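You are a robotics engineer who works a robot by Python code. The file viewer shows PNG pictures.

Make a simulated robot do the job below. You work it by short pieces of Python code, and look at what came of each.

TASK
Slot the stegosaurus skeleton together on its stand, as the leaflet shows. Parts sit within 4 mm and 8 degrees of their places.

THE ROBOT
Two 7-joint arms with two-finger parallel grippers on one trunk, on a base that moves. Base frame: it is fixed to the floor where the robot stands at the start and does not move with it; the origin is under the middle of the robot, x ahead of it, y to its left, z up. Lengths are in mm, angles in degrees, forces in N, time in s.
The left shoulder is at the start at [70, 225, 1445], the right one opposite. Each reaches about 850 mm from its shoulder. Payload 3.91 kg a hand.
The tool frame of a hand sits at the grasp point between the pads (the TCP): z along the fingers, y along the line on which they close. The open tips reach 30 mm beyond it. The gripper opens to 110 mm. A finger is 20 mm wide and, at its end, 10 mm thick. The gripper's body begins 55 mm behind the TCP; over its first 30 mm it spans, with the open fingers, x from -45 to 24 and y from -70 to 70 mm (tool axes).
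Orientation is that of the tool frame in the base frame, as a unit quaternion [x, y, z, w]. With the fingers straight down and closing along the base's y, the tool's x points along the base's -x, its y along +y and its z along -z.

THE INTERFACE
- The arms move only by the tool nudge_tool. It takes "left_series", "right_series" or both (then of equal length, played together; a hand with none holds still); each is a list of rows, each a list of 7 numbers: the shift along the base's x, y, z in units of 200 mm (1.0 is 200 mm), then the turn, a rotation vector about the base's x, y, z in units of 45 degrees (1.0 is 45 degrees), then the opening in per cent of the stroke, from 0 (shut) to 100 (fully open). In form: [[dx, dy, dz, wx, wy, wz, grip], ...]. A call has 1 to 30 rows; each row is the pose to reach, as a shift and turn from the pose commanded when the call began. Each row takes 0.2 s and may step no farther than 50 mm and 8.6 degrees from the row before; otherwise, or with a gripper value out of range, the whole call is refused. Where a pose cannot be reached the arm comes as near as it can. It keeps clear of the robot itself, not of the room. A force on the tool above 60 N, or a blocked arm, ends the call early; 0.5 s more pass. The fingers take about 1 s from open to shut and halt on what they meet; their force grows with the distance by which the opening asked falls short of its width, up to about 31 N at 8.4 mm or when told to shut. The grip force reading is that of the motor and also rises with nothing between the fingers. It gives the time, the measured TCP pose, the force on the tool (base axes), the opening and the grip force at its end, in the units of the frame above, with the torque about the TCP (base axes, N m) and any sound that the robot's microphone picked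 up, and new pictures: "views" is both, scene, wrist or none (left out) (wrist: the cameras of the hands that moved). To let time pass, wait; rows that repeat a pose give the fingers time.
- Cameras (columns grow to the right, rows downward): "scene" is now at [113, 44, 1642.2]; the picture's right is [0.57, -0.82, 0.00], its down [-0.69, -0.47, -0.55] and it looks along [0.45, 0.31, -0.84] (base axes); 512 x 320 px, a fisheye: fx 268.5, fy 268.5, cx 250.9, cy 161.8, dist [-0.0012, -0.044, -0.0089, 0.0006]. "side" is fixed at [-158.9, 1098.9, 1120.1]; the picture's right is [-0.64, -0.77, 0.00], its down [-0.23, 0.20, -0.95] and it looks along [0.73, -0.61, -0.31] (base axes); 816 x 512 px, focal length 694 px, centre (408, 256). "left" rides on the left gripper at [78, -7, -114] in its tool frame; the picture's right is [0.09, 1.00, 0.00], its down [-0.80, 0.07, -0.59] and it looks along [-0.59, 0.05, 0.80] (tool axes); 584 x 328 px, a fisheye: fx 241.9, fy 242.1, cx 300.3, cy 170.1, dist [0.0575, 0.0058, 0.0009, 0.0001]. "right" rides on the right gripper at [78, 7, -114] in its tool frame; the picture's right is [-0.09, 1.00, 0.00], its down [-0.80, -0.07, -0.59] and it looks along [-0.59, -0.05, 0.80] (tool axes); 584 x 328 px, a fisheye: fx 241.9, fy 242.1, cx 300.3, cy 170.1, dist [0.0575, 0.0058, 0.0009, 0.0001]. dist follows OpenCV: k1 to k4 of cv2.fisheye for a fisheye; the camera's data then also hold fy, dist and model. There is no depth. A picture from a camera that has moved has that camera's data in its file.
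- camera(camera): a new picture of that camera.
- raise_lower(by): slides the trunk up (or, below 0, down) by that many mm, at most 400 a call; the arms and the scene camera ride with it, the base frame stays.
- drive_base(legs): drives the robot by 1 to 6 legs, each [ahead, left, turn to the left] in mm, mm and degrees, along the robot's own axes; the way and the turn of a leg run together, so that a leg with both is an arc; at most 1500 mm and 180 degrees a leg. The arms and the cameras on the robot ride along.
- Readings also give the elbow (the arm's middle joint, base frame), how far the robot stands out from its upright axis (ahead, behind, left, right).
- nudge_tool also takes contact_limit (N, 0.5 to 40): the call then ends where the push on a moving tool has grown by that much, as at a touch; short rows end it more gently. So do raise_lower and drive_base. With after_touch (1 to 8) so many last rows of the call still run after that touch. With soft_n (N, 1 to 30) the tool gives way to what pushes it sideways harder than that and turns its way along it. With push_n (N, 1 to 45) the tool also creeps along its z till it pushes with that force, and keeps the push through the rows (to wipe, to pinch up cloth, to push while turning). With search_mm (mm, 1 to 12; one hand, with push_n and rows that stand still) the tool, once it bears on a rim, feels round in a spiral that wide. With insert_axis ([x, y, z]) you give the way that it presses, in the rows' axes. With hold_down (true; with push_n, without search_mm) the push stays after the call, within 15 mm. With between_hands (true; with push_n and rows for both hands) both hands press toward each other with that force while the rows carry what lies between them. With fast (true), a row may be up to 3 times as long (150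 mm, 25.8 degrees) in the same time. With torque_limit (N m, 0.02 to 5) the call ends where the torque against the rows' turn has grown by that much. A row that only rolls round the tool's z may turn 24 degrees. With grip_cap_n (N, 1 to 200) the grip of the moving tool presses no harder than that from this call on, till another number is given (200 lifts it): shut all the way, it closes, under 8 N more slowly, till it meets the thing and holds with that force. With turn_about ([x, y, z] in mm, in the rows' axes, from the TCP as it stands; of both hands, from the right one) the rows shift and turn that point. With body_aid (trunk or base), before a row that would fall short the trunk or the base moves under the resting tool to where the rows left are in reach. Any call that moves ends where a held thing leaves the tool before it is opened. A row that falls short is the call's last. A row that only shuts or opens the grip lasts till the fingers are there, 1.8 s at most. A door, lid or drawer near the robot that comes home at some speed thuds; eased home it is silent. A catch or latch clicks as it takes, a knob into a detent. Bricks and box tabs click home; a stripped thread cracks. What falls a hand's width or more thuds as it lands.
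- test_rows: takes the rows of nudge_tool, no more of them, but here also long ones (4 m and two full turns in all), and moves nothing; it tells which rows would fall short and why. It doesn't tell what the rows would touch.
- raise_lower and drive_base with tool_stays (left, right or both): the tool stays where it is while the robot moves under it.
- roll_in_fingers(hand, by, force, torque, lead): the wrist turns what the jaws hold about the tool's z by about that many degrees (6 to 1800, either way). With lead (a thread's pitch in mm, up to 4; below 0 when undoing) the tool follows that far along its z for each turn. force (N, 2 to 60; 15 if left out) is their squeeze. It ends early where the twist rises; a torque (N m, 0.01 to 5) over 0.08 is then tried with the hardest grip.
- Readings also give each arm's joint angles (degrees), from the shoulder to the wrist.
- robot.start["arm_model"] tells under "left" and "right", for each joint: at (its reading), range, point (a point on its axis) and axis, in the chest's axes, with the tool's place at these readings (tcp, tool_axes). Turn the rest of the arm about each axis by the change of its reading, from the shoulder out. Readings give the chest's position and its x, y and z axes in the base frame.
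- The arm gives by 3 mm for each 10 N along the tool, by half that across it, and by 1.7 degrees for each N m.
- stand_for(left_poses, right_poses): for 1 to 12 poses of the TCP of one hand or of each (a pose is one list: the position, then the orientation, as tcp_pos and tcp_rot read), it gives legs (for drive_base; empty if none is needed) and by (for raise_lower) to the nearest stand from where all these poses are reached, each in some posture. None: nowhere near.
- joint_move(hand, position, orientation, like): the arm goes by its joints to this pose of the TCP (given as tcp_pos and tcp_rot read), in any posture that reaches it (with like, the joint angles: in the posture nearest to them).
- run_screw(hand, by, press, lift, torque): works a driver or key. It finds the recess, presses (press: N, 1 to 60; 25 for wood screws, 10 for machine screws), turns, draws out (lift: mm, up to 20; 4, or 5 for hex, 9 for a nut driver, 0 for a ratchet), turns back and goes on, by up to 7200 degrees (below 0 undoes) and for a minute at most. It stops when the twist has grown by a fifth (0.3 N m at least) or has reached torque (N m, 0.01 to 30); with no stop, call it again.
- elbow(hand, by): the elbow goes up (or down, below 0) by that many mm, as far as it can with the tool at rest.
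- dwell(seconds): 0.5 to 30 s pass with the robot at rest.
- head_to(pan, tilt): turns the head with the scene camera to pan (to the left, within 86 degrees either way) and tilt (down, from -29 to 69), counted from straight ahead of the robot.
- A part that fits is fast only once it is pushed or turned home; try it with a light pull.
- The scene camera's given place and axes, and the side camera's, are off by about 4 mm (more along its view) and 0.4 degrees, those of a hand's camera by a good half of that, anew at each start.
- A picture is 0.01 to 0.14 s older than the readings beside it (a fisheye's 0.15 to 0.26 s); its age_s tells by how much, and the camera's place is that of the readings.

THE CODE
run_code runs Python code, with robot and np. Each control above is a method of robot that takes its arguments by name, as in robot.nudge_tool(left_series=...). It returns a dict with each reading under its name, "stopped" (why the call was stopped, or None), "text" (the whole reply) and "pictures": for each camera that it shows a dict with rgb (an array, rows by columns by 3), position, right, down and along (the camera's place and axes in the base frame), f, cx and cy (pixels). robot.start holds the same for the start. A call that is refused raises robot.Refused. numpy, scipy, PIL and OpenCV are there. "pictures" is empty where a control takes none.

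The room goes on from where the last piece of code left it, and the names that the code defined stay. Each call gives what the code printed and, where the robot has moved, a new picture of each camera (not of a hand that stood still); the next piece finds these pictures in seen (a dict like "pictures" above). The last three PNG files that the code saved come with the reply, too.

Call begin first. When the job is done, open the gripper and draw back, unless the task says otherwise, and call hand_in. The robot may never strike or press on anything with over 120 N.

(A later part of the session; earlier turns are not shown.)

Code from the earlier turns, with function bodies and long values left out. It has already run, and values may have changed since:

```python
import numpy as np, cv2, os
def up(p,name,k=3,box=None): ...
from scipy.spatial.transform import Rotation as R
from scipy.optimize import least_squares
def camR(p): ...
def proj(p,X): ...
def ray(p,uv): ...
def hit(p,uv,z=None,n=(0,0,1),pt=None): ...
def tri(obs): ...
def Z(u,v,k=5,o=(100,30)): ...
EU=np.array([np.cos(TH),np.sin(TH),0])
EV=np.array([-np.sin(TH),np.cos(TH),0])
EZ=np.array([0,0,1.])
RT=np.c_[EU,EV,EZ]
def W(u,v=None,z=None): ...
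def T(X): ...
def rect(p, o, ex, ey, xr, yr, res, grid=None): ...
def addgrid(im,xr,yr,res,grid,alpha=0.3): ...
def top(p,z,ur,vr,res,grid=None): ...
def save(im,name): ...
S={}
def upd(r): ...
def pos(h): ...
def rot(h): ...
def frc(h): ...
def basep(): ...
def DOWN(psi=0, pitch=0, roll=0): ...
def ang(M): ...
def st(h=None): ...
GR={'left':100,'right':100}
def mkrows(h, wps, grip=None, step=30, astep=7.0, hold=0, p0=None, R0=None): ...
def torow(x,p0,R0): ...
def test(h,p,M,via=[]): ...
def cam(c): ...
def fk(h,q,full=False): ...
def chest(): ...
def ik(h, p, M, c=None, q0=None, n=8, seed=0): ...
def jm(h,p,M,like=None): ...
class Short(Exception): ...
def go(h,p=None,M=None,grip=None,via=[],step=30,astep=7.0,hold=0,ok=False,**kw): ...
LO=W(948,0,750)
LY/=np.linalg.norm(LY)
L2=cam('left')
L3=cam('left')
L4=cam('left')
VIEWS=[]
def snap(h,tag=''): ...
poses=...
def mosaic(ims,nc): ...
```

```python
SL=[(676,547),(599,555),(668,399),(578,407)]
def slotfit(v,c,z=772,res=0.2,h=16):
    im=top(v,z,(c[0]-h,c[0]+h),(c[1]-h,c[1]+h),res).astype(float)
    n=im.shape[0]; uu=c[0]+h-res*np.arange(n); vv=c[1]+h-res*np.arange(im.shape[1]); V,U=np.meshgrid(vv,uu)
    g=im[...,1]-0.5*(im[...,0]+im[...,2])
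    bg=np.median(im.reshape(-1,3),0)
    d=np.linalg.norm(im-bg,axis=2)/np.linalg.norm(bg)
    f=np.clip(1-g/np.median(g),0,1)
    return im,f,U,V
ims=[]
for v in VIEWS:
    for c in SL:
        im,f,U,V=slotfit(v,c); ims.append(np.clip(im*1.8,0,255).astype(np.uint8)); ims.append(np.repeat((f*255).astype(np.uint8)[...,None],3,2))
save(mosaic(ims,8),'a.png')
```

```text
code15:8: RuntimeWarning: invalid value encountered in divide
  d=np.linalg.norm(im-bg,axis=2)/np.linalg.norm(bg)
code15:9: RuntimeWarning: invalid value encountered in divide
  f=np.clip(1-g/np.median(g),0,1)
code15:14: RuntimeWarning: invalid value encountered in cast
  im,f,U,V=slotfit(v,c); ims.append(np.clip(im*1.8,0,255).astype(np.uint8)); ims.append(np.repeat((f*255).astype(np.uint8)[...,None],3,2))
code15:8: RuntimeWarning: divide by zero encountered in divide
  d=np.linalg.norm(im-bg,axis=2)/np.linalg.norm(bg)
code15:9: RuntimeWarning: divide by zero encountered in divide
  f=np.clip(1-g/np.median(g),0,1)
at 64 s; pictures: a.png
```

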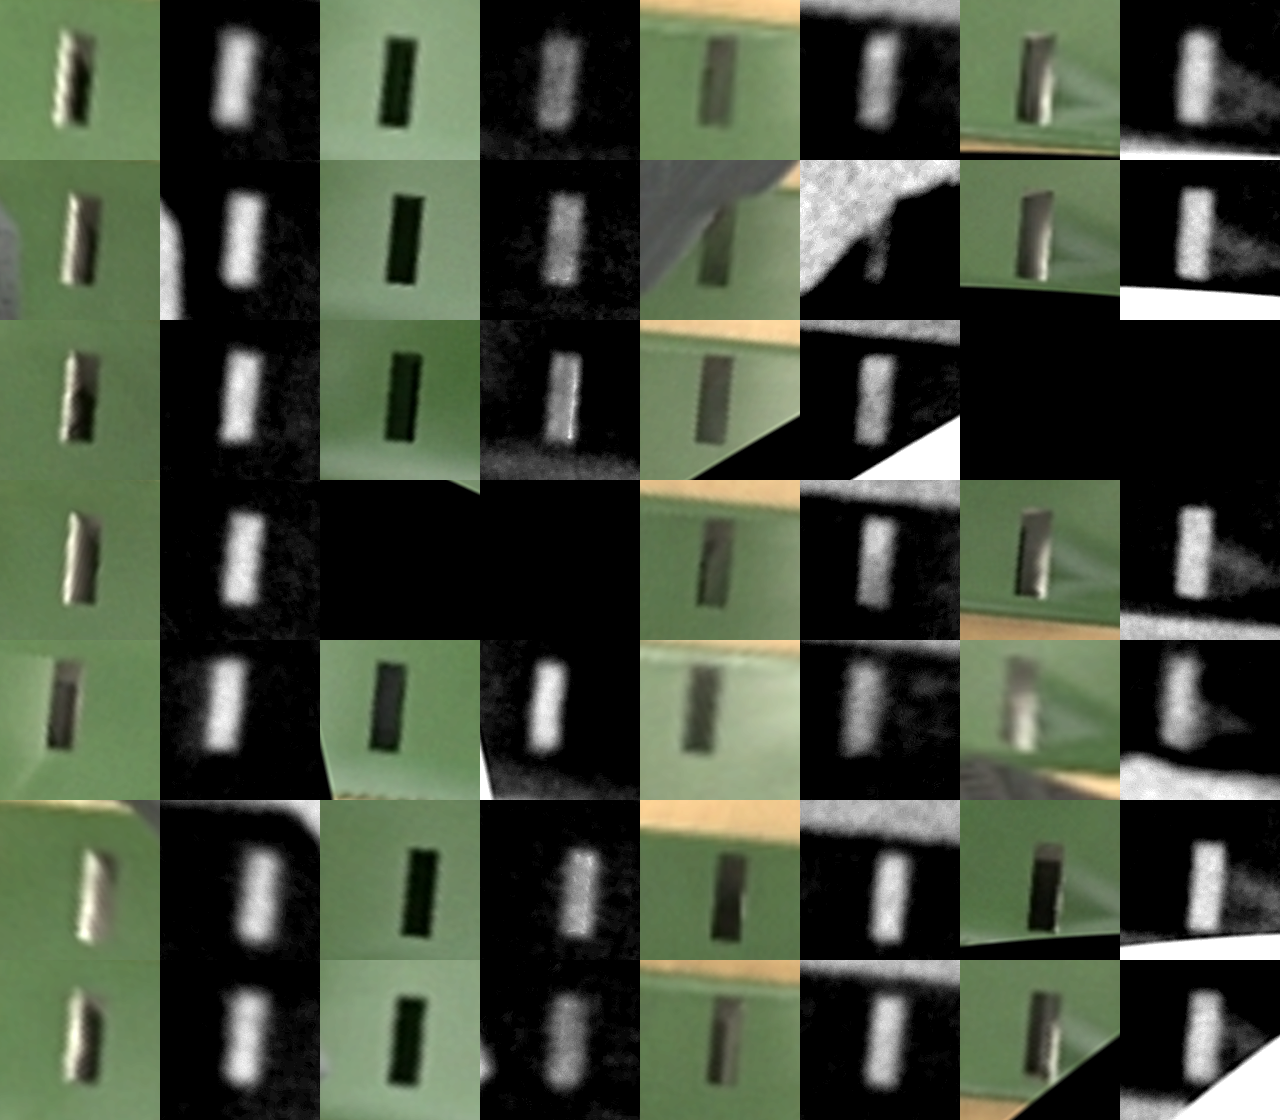

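```python
import warnings; warnings.filterwarnings('ignore')
from scipy.special import erf
def boxfit(f,U,V,c0,a0=-5,L=18,Wd=6,sig=0.7):
    def model(x,U,V):
        a=np.radians(a0); du=U-x[0]; dv=V-x[1]
        s_=du*np.cos(a)+dv*np.sin(a); t_=-du*np.sin(a)+dv*np.cos(a)
        b=lambda y,w:0.5*(erf((y+w/2)/sig/1.414)-erf((y-w/2)/sig/1.414))
        return x[2]*b(s_,x[4])*b(t_,x[5])+x[3]
    k=np.ones((90,30),np.float32); sc_=cv2.filter2D(np.nan_to_num(f).astype(np.float32),-1,k/k.sum())
    m=(abs(U-c0[0])<6)&(abs(V-c0[1])<6); i=np.argmax(np.where(m,sc_,-1)); c=(U.ravel()[i],V.ravel()[i])
    m=(abs(U-c[0])<11.5)&(abs(V-c[1])<6)
    o=least_squares(lambda x:model(x,U[m],V[m])-f[m],[c[0],c[1],.8,0,L,Wd],loss='soft_l1',f_scale=.1)
    return o.x
bad={(1,2),(2,3),(3,1),(4,3)}
OBS=[]
for i,v in enumerate(VIEWS):
    for j,c in enumerate(SL):
        if (i,j) in bad: continue
        im,f,U,V=slotfit(v,c); x=boxfit(f,U,V,c); uv=proj(v,W(x[0],x[1],772))[0]; OBS.append((i,j,uv)); print(i,j,x)
def corr(v,x):
    q=dict(v); C=camR(v); C2=R.from_rotvec(np.radians(x[3:6])).as_matrix()@C
    q['position']=v['position']+C.T@x[:3]; q['right'],q['down'],q['along']=C2; return q
def res(x):
    vs=[corr(v,x[:6]) for v in VIEWS]; X=x[6:].reshape(-1,3)
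    return np.r_[np.concatenate([proj(vs[i],W(X[j]))[0]-uv for i,j,uv in OBS]),x[:3]/2.5*.4,x[3:6]/.25*.4]
o=least_squares(res,np.r_[np.zeros(6),np.array([[*c,772] for c in SL]).ravel()])
print(o.x[:6]);print(o.x[6:].reshape(-1,3))
for (i,j,uv),e in zip(OBS,o.fun.reshape(-1,2)): print(i,j,e)
for v in VIEWS: print((T(v['position'])-v['tcp'])@v['R'], R.from_matrix(camR(v)@RT@v['R']).as_rotvec(degrees=True))
```

```text
0 0 [676.33 547.99   0.69   0.07  17.78   6.19]
0 1 [598.44 555.41   0.41   0.03  18.03   6.83]
0 2 [668.33 399.3    0.58   0.03  17.98   5.92]
0 3 [578.46 407.61   0.72   0.07  17.36   6.27]
1 0 [676.1  546.49   0.79   0.04  17.77   6.12]
1 1 [599.01 554.18   0.51   0.02  17.84   6.31]
1 3 [550.27 410.42   0.7    0.14  69.99   5.87]
2 0 [676.63 546.89   0.79   0.04  17.54   5.99]
2 1 [599.23 554.3    0.55   0.01  17.61   5.77]
2 2 [668.27 400.14   0.65   0.    17.35   5.75]
3 0 [676.21 546.45   0.78   0.04  17.76   6.24]
3 2 [667.91 399.91   0.63   0.    17.08   5.8 ]
3 3 [579.58 408.15   0.8    0.02  17.49   6.15]
4 0 [679.09 550.1    0.77   0.07  17.55   6.16]
4 1 [601.88 557.66   0.84   0.02  16.86   5.37]
4 2 [670.71 402.5    0.51   0.05  17.31   6.15]
5 0 [672.71 543.18   0.66   0.09  17.43   6.36]
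5 1 [596.33 550.94   0.56   0.05  17.11   6.04]
5 2 [664.51 397.1    0.78   0.02  16.98   5.74]
5 3 [543.96 408.45   0.76   0.12  81.11   5.83]
6 0 [676.38 545.83   0.7    0.09  17.71   6.18]
6 1 [598.75 553.67   0.44   0.03  17.93   6.68]
6 2 [668.04 397.97   0.7    0.04  17.76   5.88]
6 3 [ -75.77  463.38    0.62    0.2  1325.74    5.74]
[ -53.41  -64.86 -198.55   23.57    3.62   -0.57]
[[736.03 539.7  808.61]
 [595.33 545.63 789.97]
 [685.65 277.85 852.13]
 [424.96 356.34 935.66]]
0 0 [14.84 -7.59]
0 1 [16.02 -6.35]
0 2 [ 2.48 -0.77]
0 3 [  2.77 -90.16]
1 0 [  5.45 -11.49]
1 1 [1.25 6.02]
1 3 [ -6.09 -37.12]
2 0 [ 43.63 -12.16]
2 1 [35.46 -3.94]
2 2 [19.3  15.82]
3 0 [-19.21  38.8 ]
3 2 [-5.99 13.12]
3 3 [-83.25  35.52]
4 0 [56.44 23.19]
4 1 [55.11 21.67]
4 2 [29.13 -2.89]
5 0 [-20.76 -11.64]
5 1 [-24.41  -0.06]
5 2 [-17.47   8.45]
5 3 [33.59 39.38]
6 0 [ 14.07 -38.07]
6 1 [ 15.1  -42.39]
6 2 [  0.03 -37.03]
6 3 [-149.69   90.87]
[  75.41   -6.29 -115.6 ] [ 29.43  26.99 -81.73]
[  76.66   -6.75 -115.65] [ 29.43  27.11 -81.93]
[  77.19   -7.34 -113.6 ] [ 29.57  26.99 -81.97]
[  77.01   -4.89 -114.5 ] [ 29.37  27.09 -81.65]
[  77.66   -6.41 -114.1 ] [ 29.48  27.   -81.68]
[  76.07   -7.33 -113.47] [ 29.21  26.87 -81.8 ]
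[  77.24   -5.56 -114.96] [ 29.48  27.06 -81.98]
at 64 s; pictures: none, as the robot has not moved
```

```python
OBS=[o_ for o_ in OBS if (o_[0],o_[1]) not in {(1,3),(5,3),(6,3)}]
o=least_squares(res,np.r_[np.zeros(6),np.array([[*c,772] for c in SL]).ravel()])
print(o.x[:6]);print(o.x[6:].reshape(-1,3))
print([(i,j,tuple(e.round(1).tolist())) for (i,j,uv),e in zip(OBS,o.fun.reshape(-1,2))])
print(pos('left'))
for k in range(3):
    r=upd(robot.dwell(seconds=1)); rr=robot.camera(camera='left'); p=rr['pictures']['left']
    print(pos('left'),ang(rot('left')),T(p['position']),(T(p['position'])-pos('left'))@rot('left'),S['left_joint angles'],S['chest position'])
print(rr['text'])
```

```text
[-0.29 -1.66  1.46  0.38  0.34 -0.43]
[[680.95 547.84 763.88]
 [601.12 556.54 763.03]
 [670.94 395.54 763.56]
 [579.35 403.46 758.15]]
[(0, 0, (-0.5, -0.1)), (0, 1, (-0.3, -0.0)), (0, 2, (-0.2, -0.4)), (0, 3, (-0.1, 0.2)), (1, 0, (0.2, -0.4)), (1, 1, (-0.1, -0.4)), (2, 0, (0.4, -0.4)), (2, 1, (0.1, 0.2)), (2, 2, (0.1, -0.1)), (3, 0, (-0.2, -0.0)), (3, 2, (-0.4, -0.4)), (3, 3, (-0.0, -0.1)), (4, 0, (0.4, 0.3)), (4, 1, (0.0, -0.1)), (4, 2, (0.3, -0.1)), (5, 0, (0.3, 0.6)), (5, 1, (0.2, 0.2)), (5, 2, (0.2, 0.6)), (6, 0, (-0.1, 0.3)), (6, 1, (-0.3, 0.2)), (6, 2, (-0.3, 0.3))]
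[640.57 489.07 878.7 ]
[640.69 491.   879.6 ] [35.13 -9.97 -0.08] [ 598.06  452.16 1005.5 ] [  78.15   -7.43 -114.08] [56.8, 35.2, -71.9, 50.4, -77.6, -11.6, 134.8] [32.2, 233.9, 1371.0]
[640.73 491.09 879.6 ] [35.13 -9.97 -0.08] [ 598.06  452.16 1005.5 ] [  78.23   -7.48 -114.07] [56.8, 35.2, -71.9, 50.4, -77.6, -11.6, 134.8] [32.2, 233.9, 1371.0]
[640.69 491.   879.6 ] [35.13 -9.97 -0.08] [ 598.06  452.16 1005.5 ] [  78.15   -7.43 -114.08] [56.8, 35.2, -71.9, 50.4, -77.6, -11.6, 134.8] [32.2, 233.9, 1371.0]
taken
at 67 s; pictures: scene, side
```

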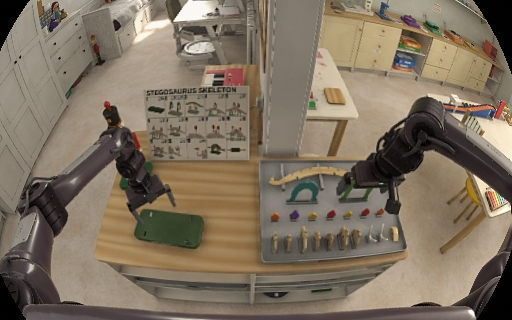

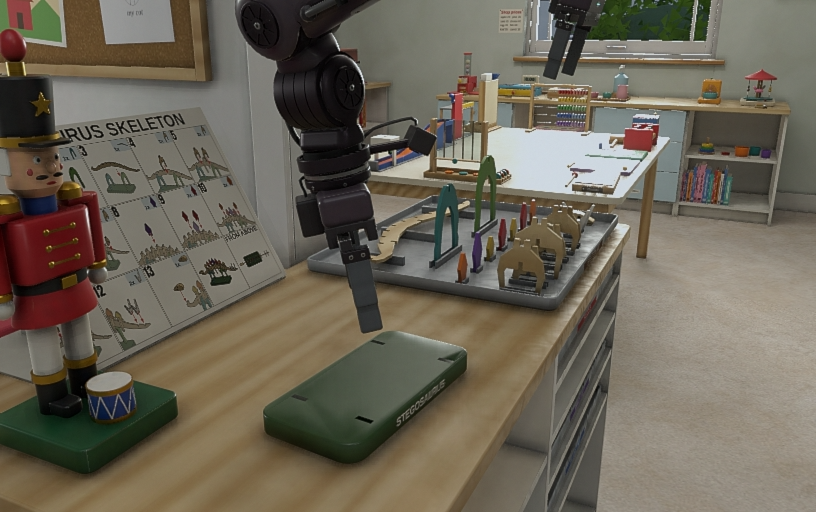

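```python
def settle(t=0.6): return upd(robot.dwell(seconds=t))
def snap(h,tag='',t=0.6):
    if t: settle(t)
    r=robot.camera(camera=h); p=dict(r['pictures'][h]); p['hand']=h; p['tag']=tag
    if h in('left','right'): p['tcp']=pos(h); p['R']=rot(h); p['grip']=S[h+'_grip_width']
    p['base']=basep(); p['id']=len(VIEWS)
    VIEWS.append(p); return p
def drive(u,v,hd=0,**kw):
    b=basep(); d=np.array([u-b[0],v-b[1]]); a=np.radians(b[2]); legs=[]
    dl=[d[0]*np.cos(a)+d[1]*np.sin(a),-d[0]*np.sin(a)+d[1]*np.cos(a)]
    if np.hypot(*dl)>2: legs.append([float(dl[0]),float(dl[1]),0])
    if abs(hd-b[2])>1: legs.append([0,0,float(hd-b[2])])
    if not legs: return
    r=upd(robot.drive_base(legs=legs,**kw))
    if r['stopped']: print('DRIVE STOPPED',r['text']); raise Short(r['stopped'])
    settle(); return r
go('left',(600,520,1050),DOWN(0,15))
drive(160,120); st()
print(test('right',(620,-105,950),DOWN(0,0)))
```

```text
left pos [ 639.55  440.67 1048.8 ] ang [ 0.   14.85  0.16] F [-0.17 -0.14  0.4 ] grip 110.1 0.1 q [64.7, 70.0, -71.7, 109.0, -74.9, -18.7, 124.5] elb [ 345.49  619.29 1321.8 ]
right pos [ 620.66 -156.8  1081.1 ] ang [-0.01 14.83  0.05] F [-0.5   0.12 -0.3 ] grip 110.2 0.1 q [88.6, 67.5, -94.1, 117.3, -75.4, -14.3, 138.1] elb [ 363.12 -372.85 1360.5 ]
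base [161.86 120.27  -0.3 ] chest z 1367.8 stopped None
every row is in reach
at 71 s; pictures: scene, right, left, side
```

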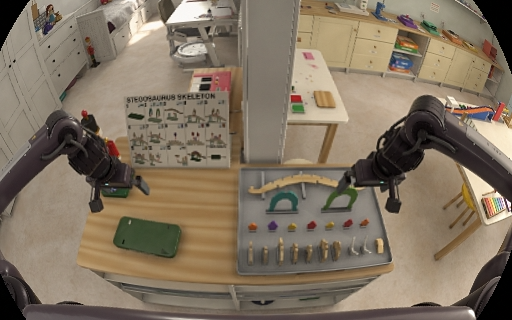

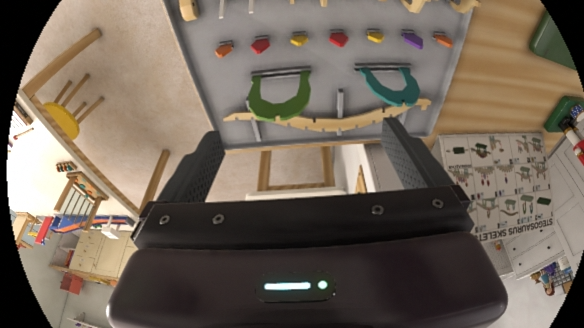

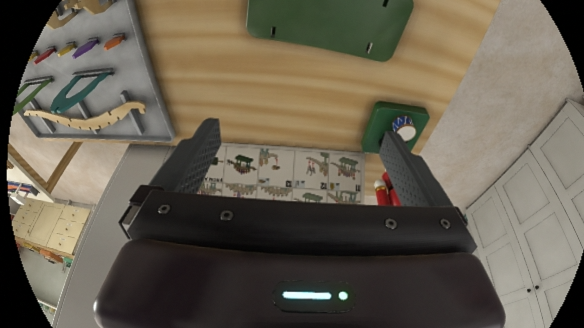

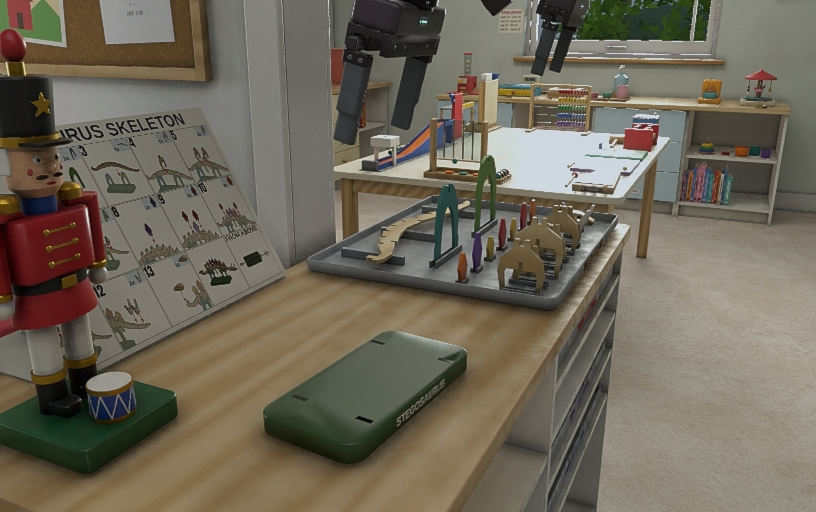

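```python
n0=len(VIEWS)
poses=[((590,-105,960),(0,0)),((590,60,900),(0,0)),((590,-60,900),(0,0)),((590,-180,900),(0,0)),((590,-290,890),(0,0)),((600,-260,900),(60,0)),((600,-120,910),(85,0)),((600,-20,910),(45,10)),((600,0,910),(-30,0)),((600,-160,910),(-30,15)),((640,-100,900),(0,30))]
for p,a in poses:
    t=test('right',p,DOWN(*a))
    if 'every row' not in t: print(p,a,t); continue
    go('right',p,DOWN(*a)); v=snap('right','tray'); print(v['id'],p,pos('right'),ang(rot('right')),S['right_joint angles'])
save(mosaic([v['rgb'][:210][::-1,::-1] for v in VIEWS[n0:]],3),'a.png')
```

```text
7 (590, -105, 960) [ 593.37 -105.83  959.2 ] [ 0.01 -0.02 -0.11] [77.8, 50.8, -101.3, 102.9, -71.4, -12.2, 140.8]
8 (590, 60, 900) [585.6   62.52 898.6 ] [ 0.01 -0.14 -0.09] [69.1, 21.4, -101.0, 87.0, -70.1, -18.5, 154.2]
9 (590, -60, 900) [590.3  -61.05 902.1 ] [-0.21  0.16  0.2 ] [71.4, 41.5, -103.8, 95.3, -64.5, -16.3, 141.7]
10 (590, -180, 900) [ 590.42 -181.63  899.2 ] [-0.21  0.16  0.2 ] [72.8, 57.2, -106.2, 94.7, -59.5, -11.6, 125.5]
11 (590, -290, 890) [ 591.53 -290.02  890.9 ] [ 0.37  0.06 -0.25] [72.4, 64.8, -108.0, 85.1, -55.5, -5.0, 109.5]
12 (600, -260, 900) [ 598.69 -261.06  900.6 ] [59.87 -0.16 -0.01] [80.0, 61.6, -115.9, 88.4, -55.2, -4.0, 56.6]
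13 (600, -120, 910) [ 600.32 -118.71  908.  ] [84.84  0.12  0.23] [81.6, 46.9, -115.8, 96.2, -58.7, -8.8, 53.0]
14 (600, -20, 910) [598.09 -19.95 910.7 ] [45.49  9.7  -0.37] [72.8, 42.2, -105.7, 100.9, -54.9, -19.5, 97.8]
15 (600, 0, 910) [601.23   0.29 910.4 ] [-30.2    0.35  -0.1 ] [59.7, 32.0, -84.3, 89.2, -78.0, -25.7, 173.2]
16 (600, -160, 910) [ 599.22 -160.59  910.9 ] [-29.96  14.81   0.45] [56.6, 58.9, -86.7, 103.7, -61.3, -35.8, 156.5]
17 (640, -100, 900) [640.75 -99.01 898.8 ] [-0.11 29.87 -0.11] [57.3, 56.4, -97.6, 104.8, -29.0, -42.9, 115.1]
at 99 s; pictures: scene, right, side, a.png
```

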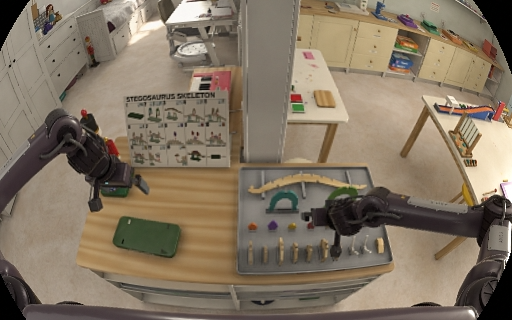

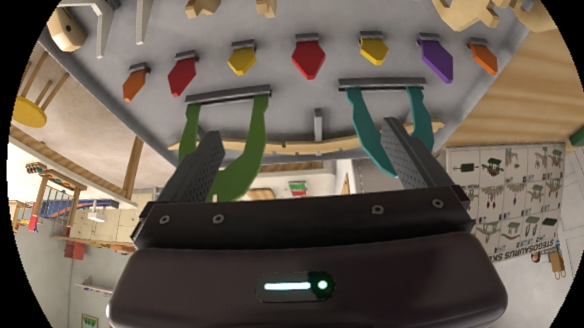

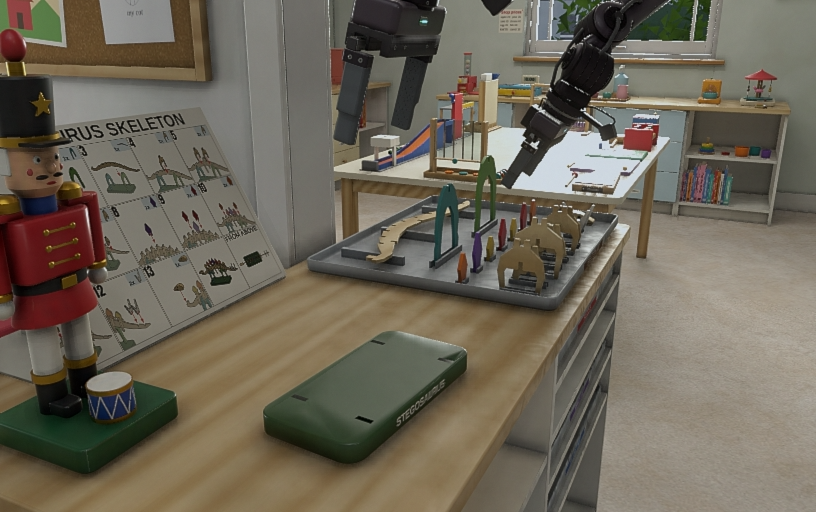

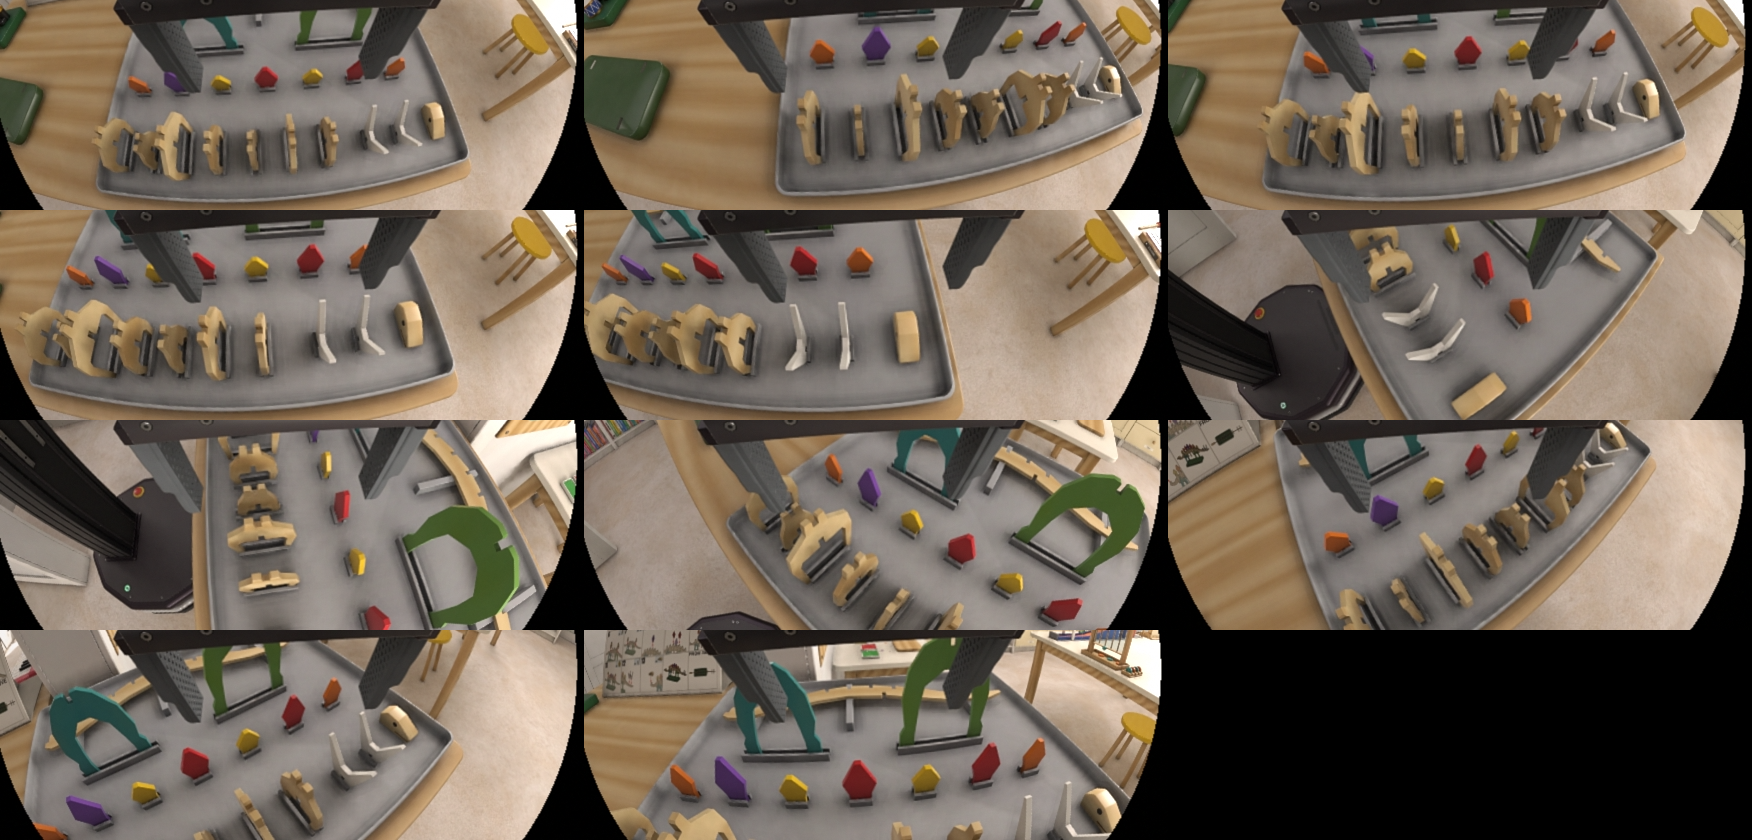

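```python
def gmask(h):
    m=np.full((328,584),255,np.uint8)
    if h=='right':
        poly=[(90,328),(100,270),(132,228),(140,198),(158,190),(178,158),(205,126),(224,126),(228,150),(212,192),(400,185),(378,135),(379,113),(402,113),(432,150),(452,180),(474,183),(480,225),(512,260),(515,328)]
    else:
        poly=[(88,328),(92,280),(114,225),(126,185),(148,180),(172,142),(202,113),(223,113),(226,140),(204,188),(398,198),(376,150),(380,126),(402,127),(430,165),(452,200),(470,203),(483,245),(510,290),(512,328)]
    cv2.fillPoly(m,[np.array(poly)],0)
    yy,xx=np.mgrid[:328,:584]; m[np.hypot(xx-300,yy-170)>280]=0
    return cv2.erode(m,np.ones((7,7),np.uint8))
sift=cv2.SIFT_create(contrastThreshold=0.015,enable_precise_upscale=True)
def feats(v):
    if 'kp' not in v:
        g=cv2.cvtColor(v['rgb'],cv2.COLOR_RGB2GRAY)
        kp,d=sift.detectAndCompute(g,gmask(v['hand'])); 
        keep=[i for i,k in enumerate(kp) if k.size<12]
        v['kp']=np.array([kp[i].pt for i in keep]); d=d[keep]; v['des']=np.sqrt(d/d.sum(1,keepdims=True))
    return v['kp'],v['des']
def epi(a,b,ua,ub):
    ra,rb=ray(a,ua),ray(b,ub); t=b['position']-a['position']; t=t/np.linalg.norm(t)
    na=np.cross(t,ra); nb=np.cross(t,rb)
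    return 242*np.sum(na*rb,1)/np.sqrt((na**2).sum(1)+(nb**2).sum(1)+1e-9)
def matches(vs,thr=4):
    out=[]
    for i in range(len(vs)):
        for j in range(i+1,len(vs)):
            a,b=vs[i],vs[j]
            if np.linalg.norm(a['position']-b['position'])<15: continue
            ka,da=feats(a);kb,db=feats(b)
            mm=cv2.BFMatcher().knnMatch(da,db,k=2); g=[(m.queryIdx,m.trainIdx) for m,n in mm if m.distance<0.72*n.distance]
            if not g: continue
            g=np.array(g); e=epi(a,b,ka[g[:,0]],kb[g[:,1]]); g=g[abs(e)<thr]
            if len(g)>3: out.append((i,j,ka[g[:,0]],kb[g[:,1]]))
    return out
def calib(vs,ms,perview=False):
    def f(x):
        cv=[corr(v,x[:6]) for v in vs]
        if perview: cv=[corr(v,x[6+6*i:12+6*i]) for i,v in enumerate(cv)]
        r=[epi(cv[i],cv[j],a,b) for i,j,a,b in ms]
        pr=[x[:3]/2.5*.3,x[3:6]/.25*.3]
        if perview: pr.append((x[6:].reshape(-1,6)/[.5,.5,.5,.1,.1,.1]*.3).ravel())
        return np.concatenate(r+pr)
    o=least_squares(f,np.zeros(6+(6*len(vs) if perview else 0)),loss='soft_l1',f_scale=0.4)
    cov=np.linalg.inv(o.jac.T@o.jac)*0.3**2
    print('n',len(o.fun),'med before',np.median(abs(f(o.x*0))),'after',np.median(abs(o.fun)),'x',o.x[:6],'sd',np.sqrt(np.diag(cov))[:6])
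    return o.x
vr=[v for v in VIEWS if v['hand']=='right']; mr=matches(vr); print([(i,j,len(a)) for i,j,a,b in mr])
xr=calib(vr,mr); xr2=calib(vr,mr,True); print(xr2[6:].reshape(-1,6))
vl=[v for v in VIEWS if v['hand']=='left']; ml=matches(vl); xl=calib(vl,ml); xl2=calib(vl,ml,True)
```

```text
[(0, 1, 50), (0, 2, 169), (0, 3, 120), (0, 4, 68), (0, 6, 4), (0, 7, 39), (0, 8, 14), (0, 9, 43), (0, 10, 101), (1, 2, 92), (1, 3, 52), (1, 4, 26), (1, 8, 16), (1, 9, 19), (1, 10, 54), (2, 3, 109), (2, 4, 59), (2, 7, 36), (2, 8, 11), (2, 9, 36), (2, 10, 110), (3, 4, 120), (3, 6, 5), (3, 7, 6), (3, 8, 19), (3, 9, 27), (3, 10, 102), (4, 5, 12), (4, 6, 6), (4, 8, 26), (4, 9, 16), (4, 10, 44), (5, 6, 7), (5, 7, 7), (6, 7, 8), (7, 9, 24), (7, 10, 28), (8, 9, 29), (8, 10, 25), (9, 10, 57)]
n 1802 med before 0.4058609052517845 after 0.3090180188653061 x [-2.12 -3.2  -1.77  0.59 -0.17 -0.12] sd [0.12 0.23 0.14 0.03 0.02 0.02]
n 1868 med before 0.3894414407624934 after 0.17295190600757132 x [-0.9  -1.75 -0.83  0.48 -0.17  0.  ] sd [0.6  0.96 0.94 0.1  0.11 0.12]
[[-0.04 -0.81  0.09  0.06  0.01  0.02]
 [ 0.18  1.99 -0.7  -0.18  0.05 -0.01]
 [-0.72 -1.11  1.05  0.08  0.01 -0.13]
 [-0.29 -0.06  1.31  0.07 -0.1  -0.04]
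 [-0.27  1.55 -1.06 -0.05  0.08  0.06]
 [ 1.11  0.09 -0.27  0.05 -0.08  0.03]
 [-0.84 -0.24  0.37 -0.02 -0.   -0.01]
 [ 0.12  0.65 -0.99  0.03  0.07 -0.09]
 [-0.32 -1.98  0.15  0.05 -0.07 -0.03]
 [ 0.94  0.67  0.14 -0.29 -0.04  0.16]
 [ 0.55 -0.4  -0.04  0.03  0.04  0.05]]
n 223 med before 0.32379065001142165 after 0.20021251841802742 x [ 0.32  0.63  0.78  0.18  0.29 -0.26] sd [0.17 0.41 0.55 0.06 0.05 0.08]
n 265 med before 0.2773803240520235 after 0.1324884553028572 x [ 0.12 -1.18  2.43  0.05  0.02  0.11] sd [0.47 1.44 1.87 0.13 0.14 0.18]
at 99 s; pictures: none, as the robot has not moved
```

```python
_go=go
def go(h,p=None,M=None,st_=0.5,**kw):
    r=_go(h,p,M,**kw)
    if st_: settle(st_)
    return r
def grip(h,g,**kw):
    GR[h]=g
    r=upd(robot.nudge_tool(**{h+'_series':[[0,0,0,0,0,0,g]]*2},**kw))
    if r['stopped']: print('stopped',r['stopped'])
    settle(0.5); return r
go('right',(600,-100,1000),DOWN(0,0))
go('right',(560,-430,1000),DOWN(0,0))
go('left',(680,330,950),DOWN(0,0))
FV={'left':[],'right':[]}
for h in FV:
    for g in(100,70,40,10,0):
        grip(h,g); v=snap(h,'finger'); FV[h].append(v); print(h,g,v['grip'],S[h+'_grip_force'])
def toolpt(v,X): return W(v['tcp']+np.atleast_2d(X)@v['R'].T)
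def crop(v,c,hw=20,k=8,marks=[],gain=1.0):
    x0,y0=int(round(c[0]))-hw,int(round(c[1]))-hw
    im=cv2.getRectSubPix(v['rgb'],(2*hw+1,2*hw+1),(float(x0+hw),float(y0+hw)))
    im=cv2.resize(np.clip(im*gain,0,255).astype(np.uint8),None,fx=k,fy=k,interpolation=cv2.INTER_CUBIC)
    for m in marks:
        cv2.circle(im,(int(round((m[0]-x0+.5)*k-.5)),int(round((m[1]-y0+.5)*k-.5))),2,(255,0,0),-1)
    return im
for h in FV:
    ims=[]
    for sgn in(-1,1):
        for v in FV[h]:
            y=sgn*v['grip']/2; m=proj(v,toolpt(v,[[10,y,30],[-10,y,30],[10,y+sgn*10,30],[10,y,0],[-10,y,0]])); ims.append(crop(v,m[1],24,6,m,1.3))
    save(mosaic(ims,5),h+'.png')
```

```text
left 100 110.1 0.1
left 70 77.0 0.1
left 40 43.9 0.0
left 10 11.1 0.0
left 0 0.1 23.9
right 100 110.2 0.0
right 70 76.9 0.0
right 40 44.0 0.1
right 10 11.1 0.1
right 0 0.0 24.3
at 129 s; pictures: scene, right, left, side, left.png, right.png
```

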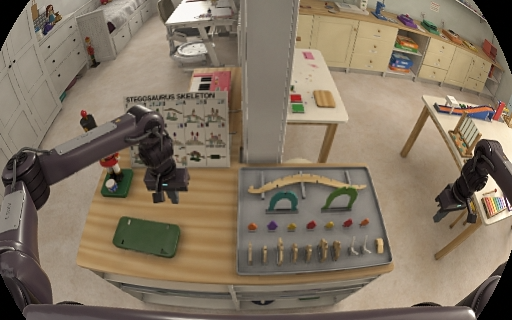

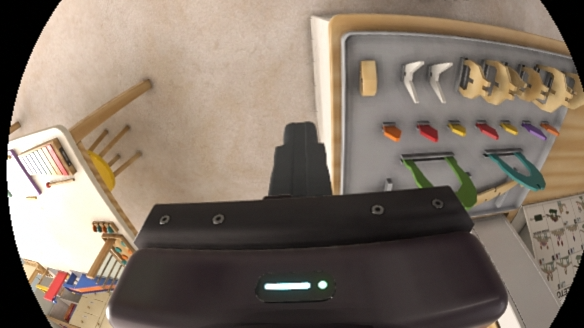

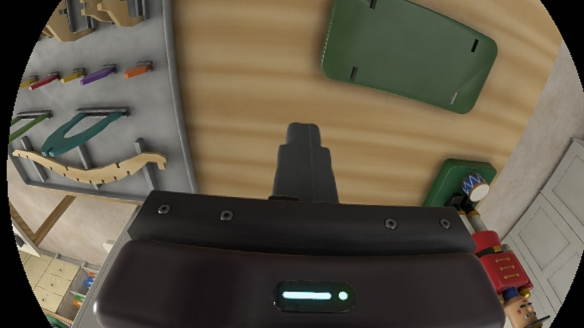

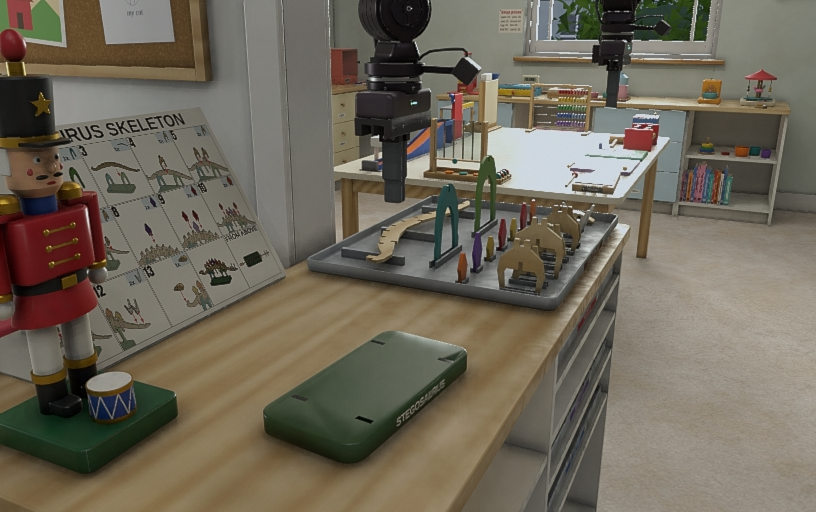

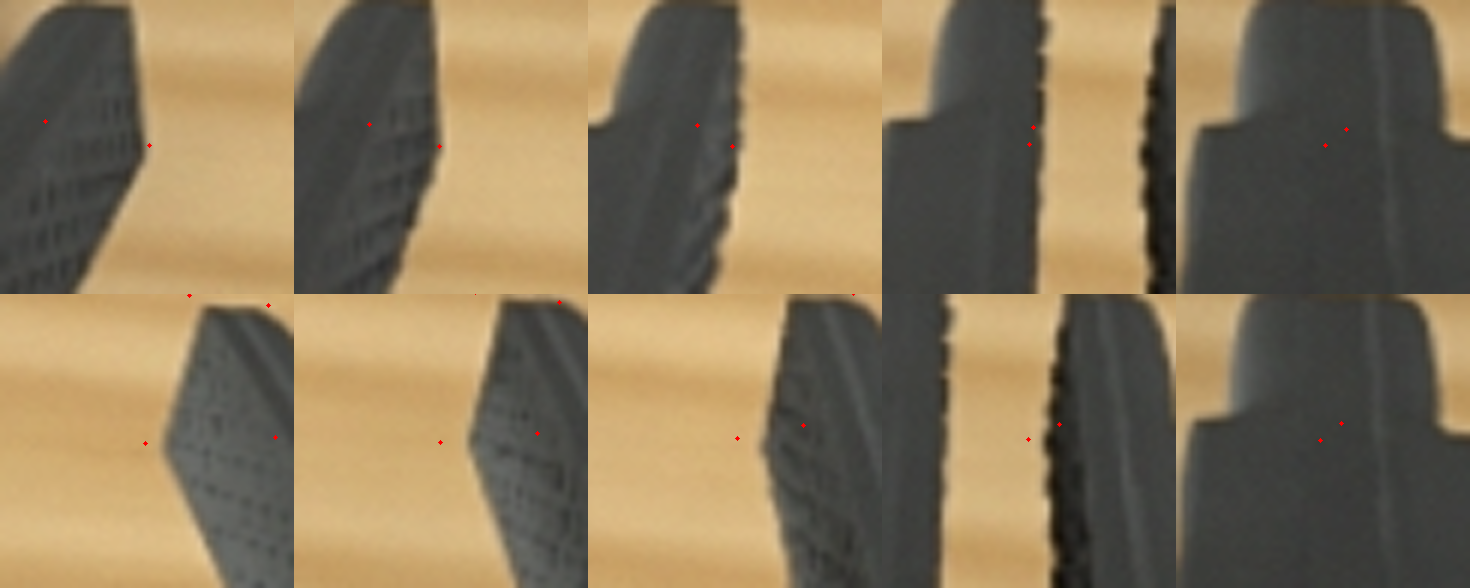

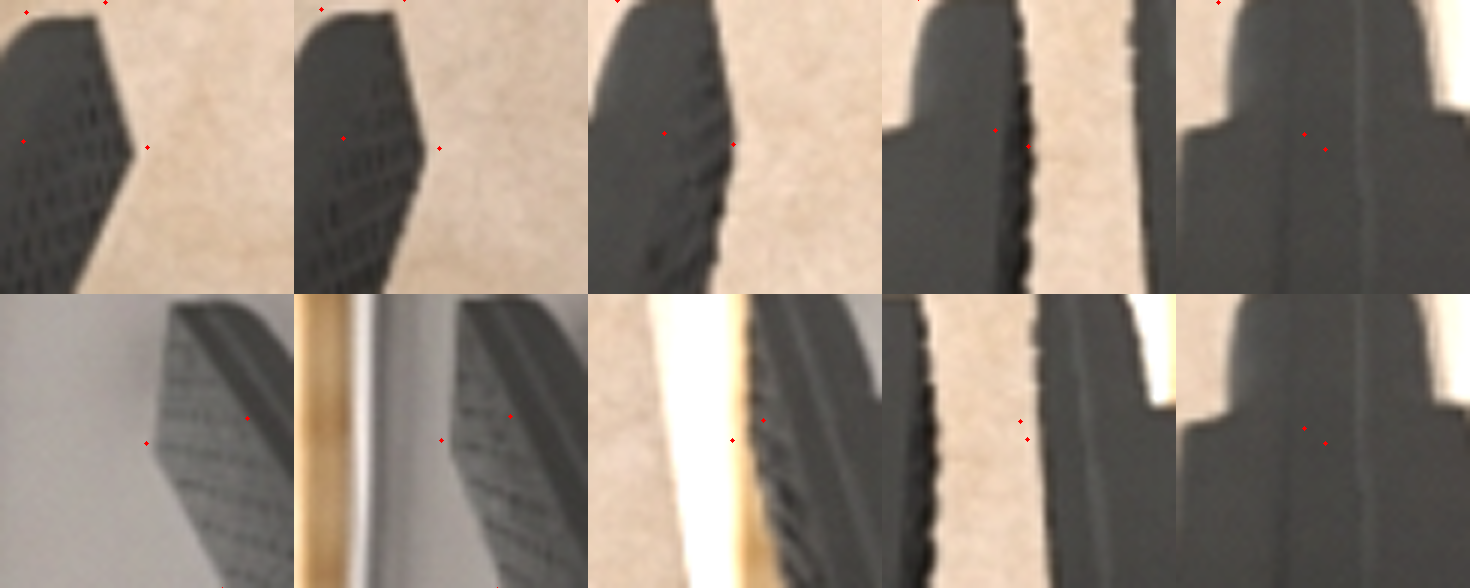

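```python
from scipy.ndimage import map_coordinates, gaussian_filter1d
def sample(img,uv):
    return np.stack([map_coordinates(img[...,c].astype(float),[uv[...,1],uv[...,0]],order=3,mode='nearest') for c in range(3)],-1)
def edgepts(v,A,B,n=8,rng=5):
    # A,B world points; returns subpixel edge points near the projected segment
    ts=np.linspace(0,1,n); Pn=A+(B-A)*ts[:,None]; uv=proj(v,Pn); d=proj(v,Pn+(B-A)*.01)-uv; d/=np.linalg.norm(d,axis=1)[:,None]
    nn=np.c_[-d[:,1],d[:,0]]; ss=np.arange(-rng,rng+.01,.1)
    prof=sample(v['rgb'],uv[:,None]+nn[:,None]*ss[None,:,None])
    g=np.linalg.norm(gaussian_filter1d(prof,4,axis=1,order=1),axis=2); k=g.argmax(1)
    return uv+nn*ss[k][:,None],g.max(1)
def linedist(v,A,B,uv):
    n=np.cross(A-v['position'],B-v['position']); n/=np.linalg.norm(n); return 242*(ray(v,uv)@n)
def fedges(v,gp):
    wx,zt,dy=gp; out=[]
    for sg in(-1,1):
        y=sg*(v['grip']/2+dy)
        out+=[([-6,y,zt],[6,y,zt]),([-wx,y,-15],[-wx,y,24]),([wx,y+sg*1,zt],[wx,y+sg*4.5,zt])]
    return [toolpt(v,np.array(e)) for e in out]
FE={}
for h in FV:
    FE[h]=[]
    for v in FV[h][:3]:
        for k,(A,B) in enumerate(fedges(v,(9.5,29,0.5))):
            if h=='right' and k>=3 and v['grip']<50: continue
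            pts,g=edgepts(v,A,B,n=8 if k%3<2 else 4,rng=5); FE[h].append((v,k,pts))
def calib2(h,vs,ms):
    def f(x,split=False):
        cv=[corr(corr(v,x[:6]),x[9+6*i:15+6*i]) for i,v in enumerate(vs)]
        r=[epi(cv[i],cv[j],a,b) for i,j,a,b in ms]
        e=[linedist(corr(v,x[:6]),*fedges(v,x[6:9])[k],pts) for v,k,pts in FE[h]]
        if split: return np.concatenate(e)
        pr=[x[:3]/2.*.3,x[3:6]/.25*.3,(x[6:9]-[10,30,0])/[.7,.7,.5]*.3,(x[9:].reshape(-1,6)/[.8,.8,.8,.1,.1,.1]*.3).ravel()]
        return np.concatenate(r+e+pr)
    def loss(z):
        rho=np.array([2*(np.sqrt(1+z)-1),(1+z)**-.5,-.5*(1+z)**-1.5]); npri=9+6*len(vs)
        rho[0,-npri:]=z[-npri:];rho[1,-npri:]=1;rho[2,-npri:]=0; return rho
    x0=np.zeros(9+6*len(vs)); x0[6:9]=[10,30,0]
    o=least_squares(f,x0,loss=loss,f_scale=0.3); cov=np.linalg.inv(o.jac.T@o.jac)*0.3**2
    print(h,'x',o.x[:9],'sd',np.sqrt(np.diag(cov))[:9],'finger res',np.median(abs(f(o.x,True))),'perview sd',o.x[9:].reshape(-1,6).std(0))
    return o.x
XR=calib2('right',vr,mr); XL=calib2('left',vl,ml)
```

```text
right x [-1.02 -1.81  2.21  0.34 -0.39  0.18  9.57 28.82  0.14] sd [0.25 0.44 0.68 0.09 0.08 0.05 0.08 0.63 0.18] finger res 0.32525197342515444 perview sd [0.87 1.18 0.8  0.1  0.05 0.07]
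left x [-1.45 -1.5   2.46  0.11  0.08 -0.19  9.6  29.81  0.74] sd [0.22 0.48 0.68 0.11 0.08 0.06 0.09 0.65 0.11] finger res 0.2982194860522871 perview sd [0.68 0.56 0.6  0.11 0.03 0.05]
at 129 s; pictures: none, as the robot has not moved
```

```python
CAL={'right':XR[:6].copy(),'left':XL[:6].copy()}
def C(v):
    if isinstance(v,int): v=VIEWS[v]
    return corr(v,CAL[v['hand']]) if v.get('hand') in CAL else v
def front(v,u,vr,zr,res,grid=None):   # plane u=const, seen from the robot
    return rect(v,W(u,0,0),EV,EZ,(max(vr),min(vr)),(max(zr),min(zr)),res,grid)
def sidev(v,vv,ur,zr,res,grid=None):  # plane v=const, u grows to the right
    return rect(v,W(0,vv,0),EU,EZ,(min(ur),max(ur)),(max(zr),min(zr)),res,grid)
go('right',(600,-300,1000),DOWN(0,20),grip=100)
a=[]
for p,an in[((660,-185,965),(0,30)),((660,10,965),(0,30)),((640,-90,960),(25,30))]:
    go('right',p,DOWN(*an)); a.append(snap('right','legs',0)['id'])
print(a)
ims=[front(C(i),745,(-260,90),(740,910),0.45,20) for i in [17,16,14]+a]
save(mosaic(ims,2),'a.png')
```

```text
[28, 29, 30]
at 138 s; pictures: scene, right, side, a.png
```

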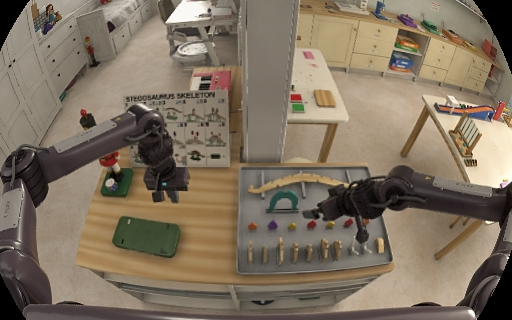

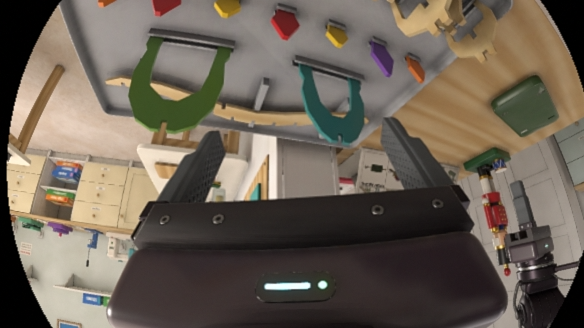

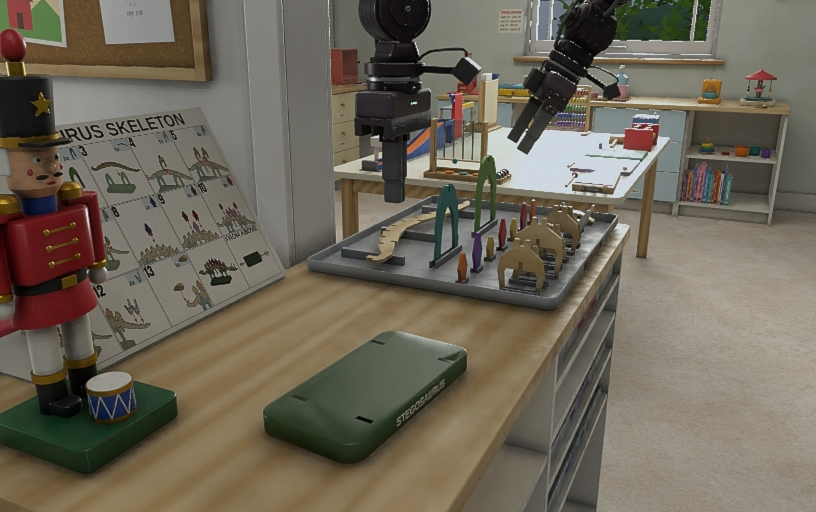

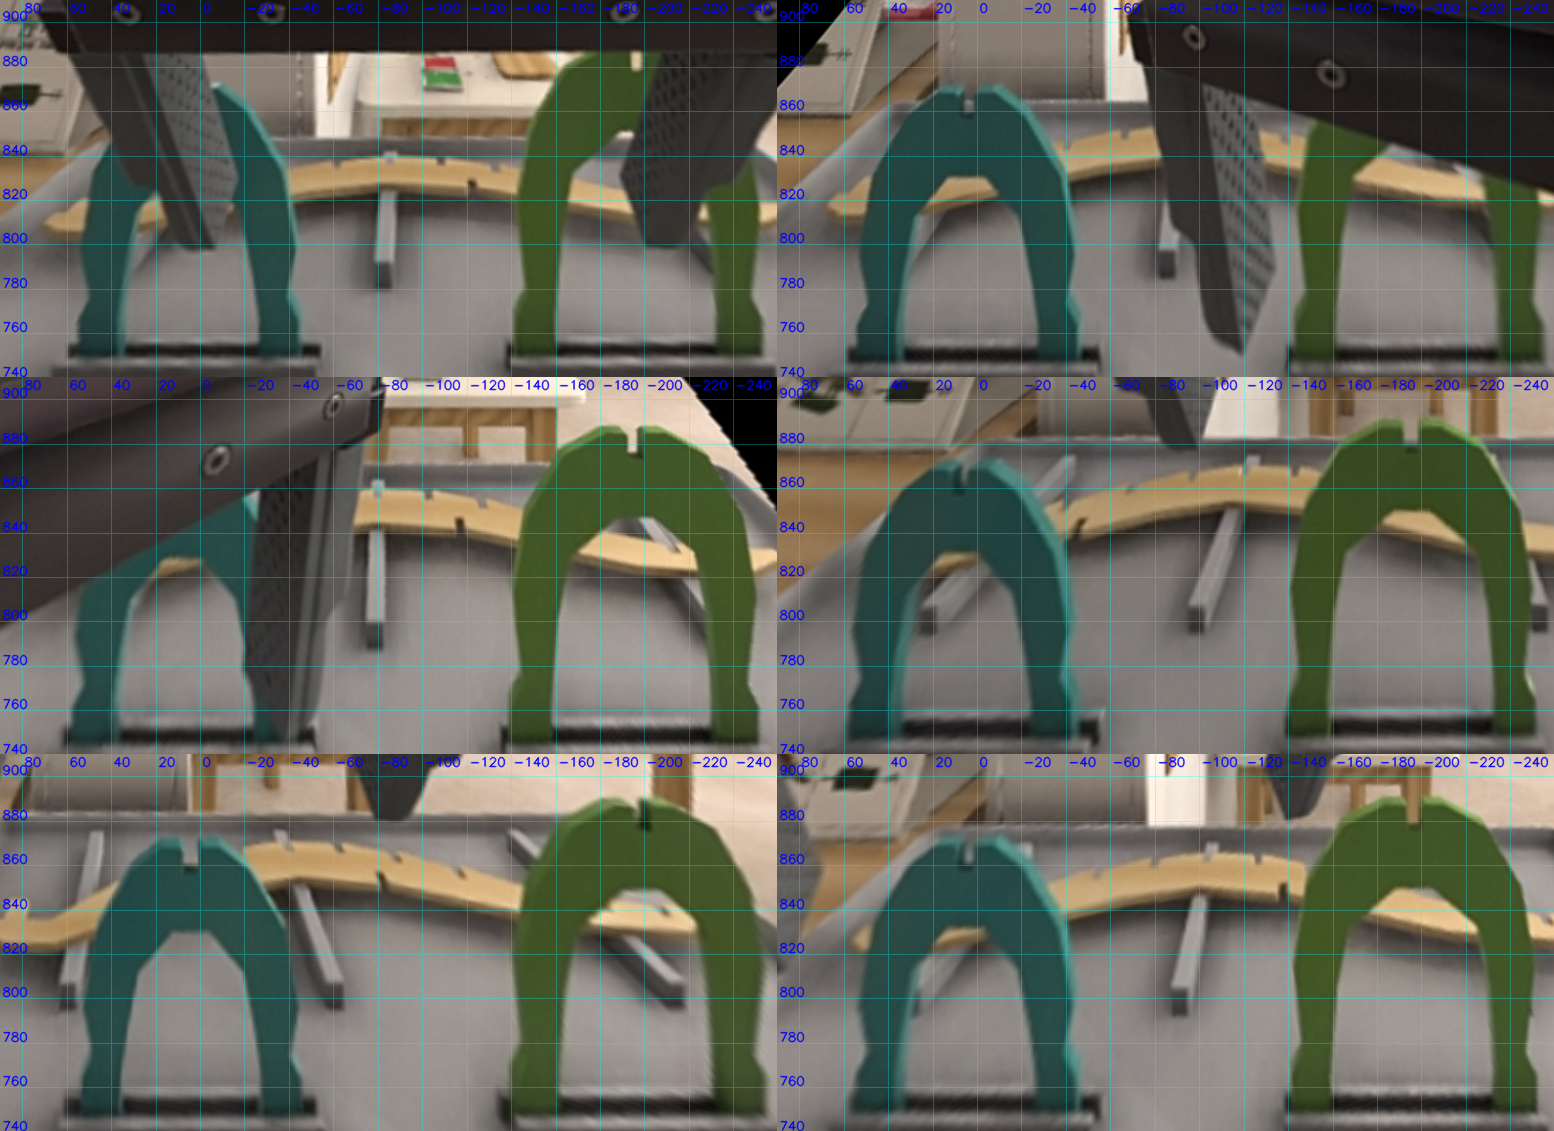

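```python
go('left',(600,420,1050),DOWN(0,15),grip=100)
r=upd(robot.raise_lower(by=-60,tool_stays='both')); settle()
print(test('right',(747.5,4.5,925),DOWN(90),via=[((700,0,980),DOWN(90))]))
go('right',(747.5,4.5,925),DOWN(90),via=[((700,0,980),DOWN(90))],grip=40); st()
v=snap('right','teal',0)
def toolrect(v,y,xr,zr,res,grid=None):
    return rect(C(v),W(v['tcp']+v['R'][:,1]*y),W(v['R'][:,0]),W(v['R'][:,2]),xr,zr,res,grid)
def show(v,box=(150,0,450,210),k=4,gain=1.0,lines=[],pts=[]):
    v=C(v); x0,y0,x1,y1=box
    im=cv2.resize(np.clip(v['rgb'][y0:y1,x0:x1]*gain,0,255).astype(np.uint8),None,fx=k,fy=k,interpolation=cv2.INTER_CUBIC)
    f=lambda X:((proj(v,W(np.array(X,float)))-[x0,y0]+.5)*k-.5)
    for L in lines:
        col=(255,0,0)
        if isinstance(L,dict): L,col=L['p'],L['c']
        L=np.array(L,float); Q=np.concatenate([np.linspace(a,b,12) for a,b in zip(L[:-1],L[1:])])
        cv2.polylines(im,[(f(Q)*16).round().astype(np.int32)],False,col,1,cv2.LINE_AA,4)
    for X in pts: cv2.circle(im,tuple(f([X])[0].round().astype(int).tolist()),2,(255,0,0),-1)
    return np.ascontiguousarray(im[::-1,::-1]) if v.get('hand') in CAL else im
save(mosaic([top(C(v),869,(725,770),(-30,40),0.1,10),top(C(v),775,(725,770),(-65,5),0.1,10)],2),'a.png')
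```

```text
every row is in reach
left pos [ 600.53  421.63 1051.  ] ang [ 0.08 14.55 -0.14] F [-1.45  0.67  0.2 ] grip 110.0 0.0 q [86.7, 74.2, -84.3, 122.4, -82.5, -10.3, 137.5] elb [ 333.9   627.59 1297.9 ]
right pos [747.72   7.43 924.5 ] ang [90.21 -0.25 -0.03] F [ 1.01  0.53 -0.4 ] grip 44.0 0.0 q [90.0, 12.9, -115.5, 60.0, -67.5, 12.1, 49.2] elb [ 526.85 -154.71 1293.  ]
base [161.86 120.27  -0.3 ] chest z 1300.7 stopped None
at 147 s; pictures: scene, right, left, side, a.png
```

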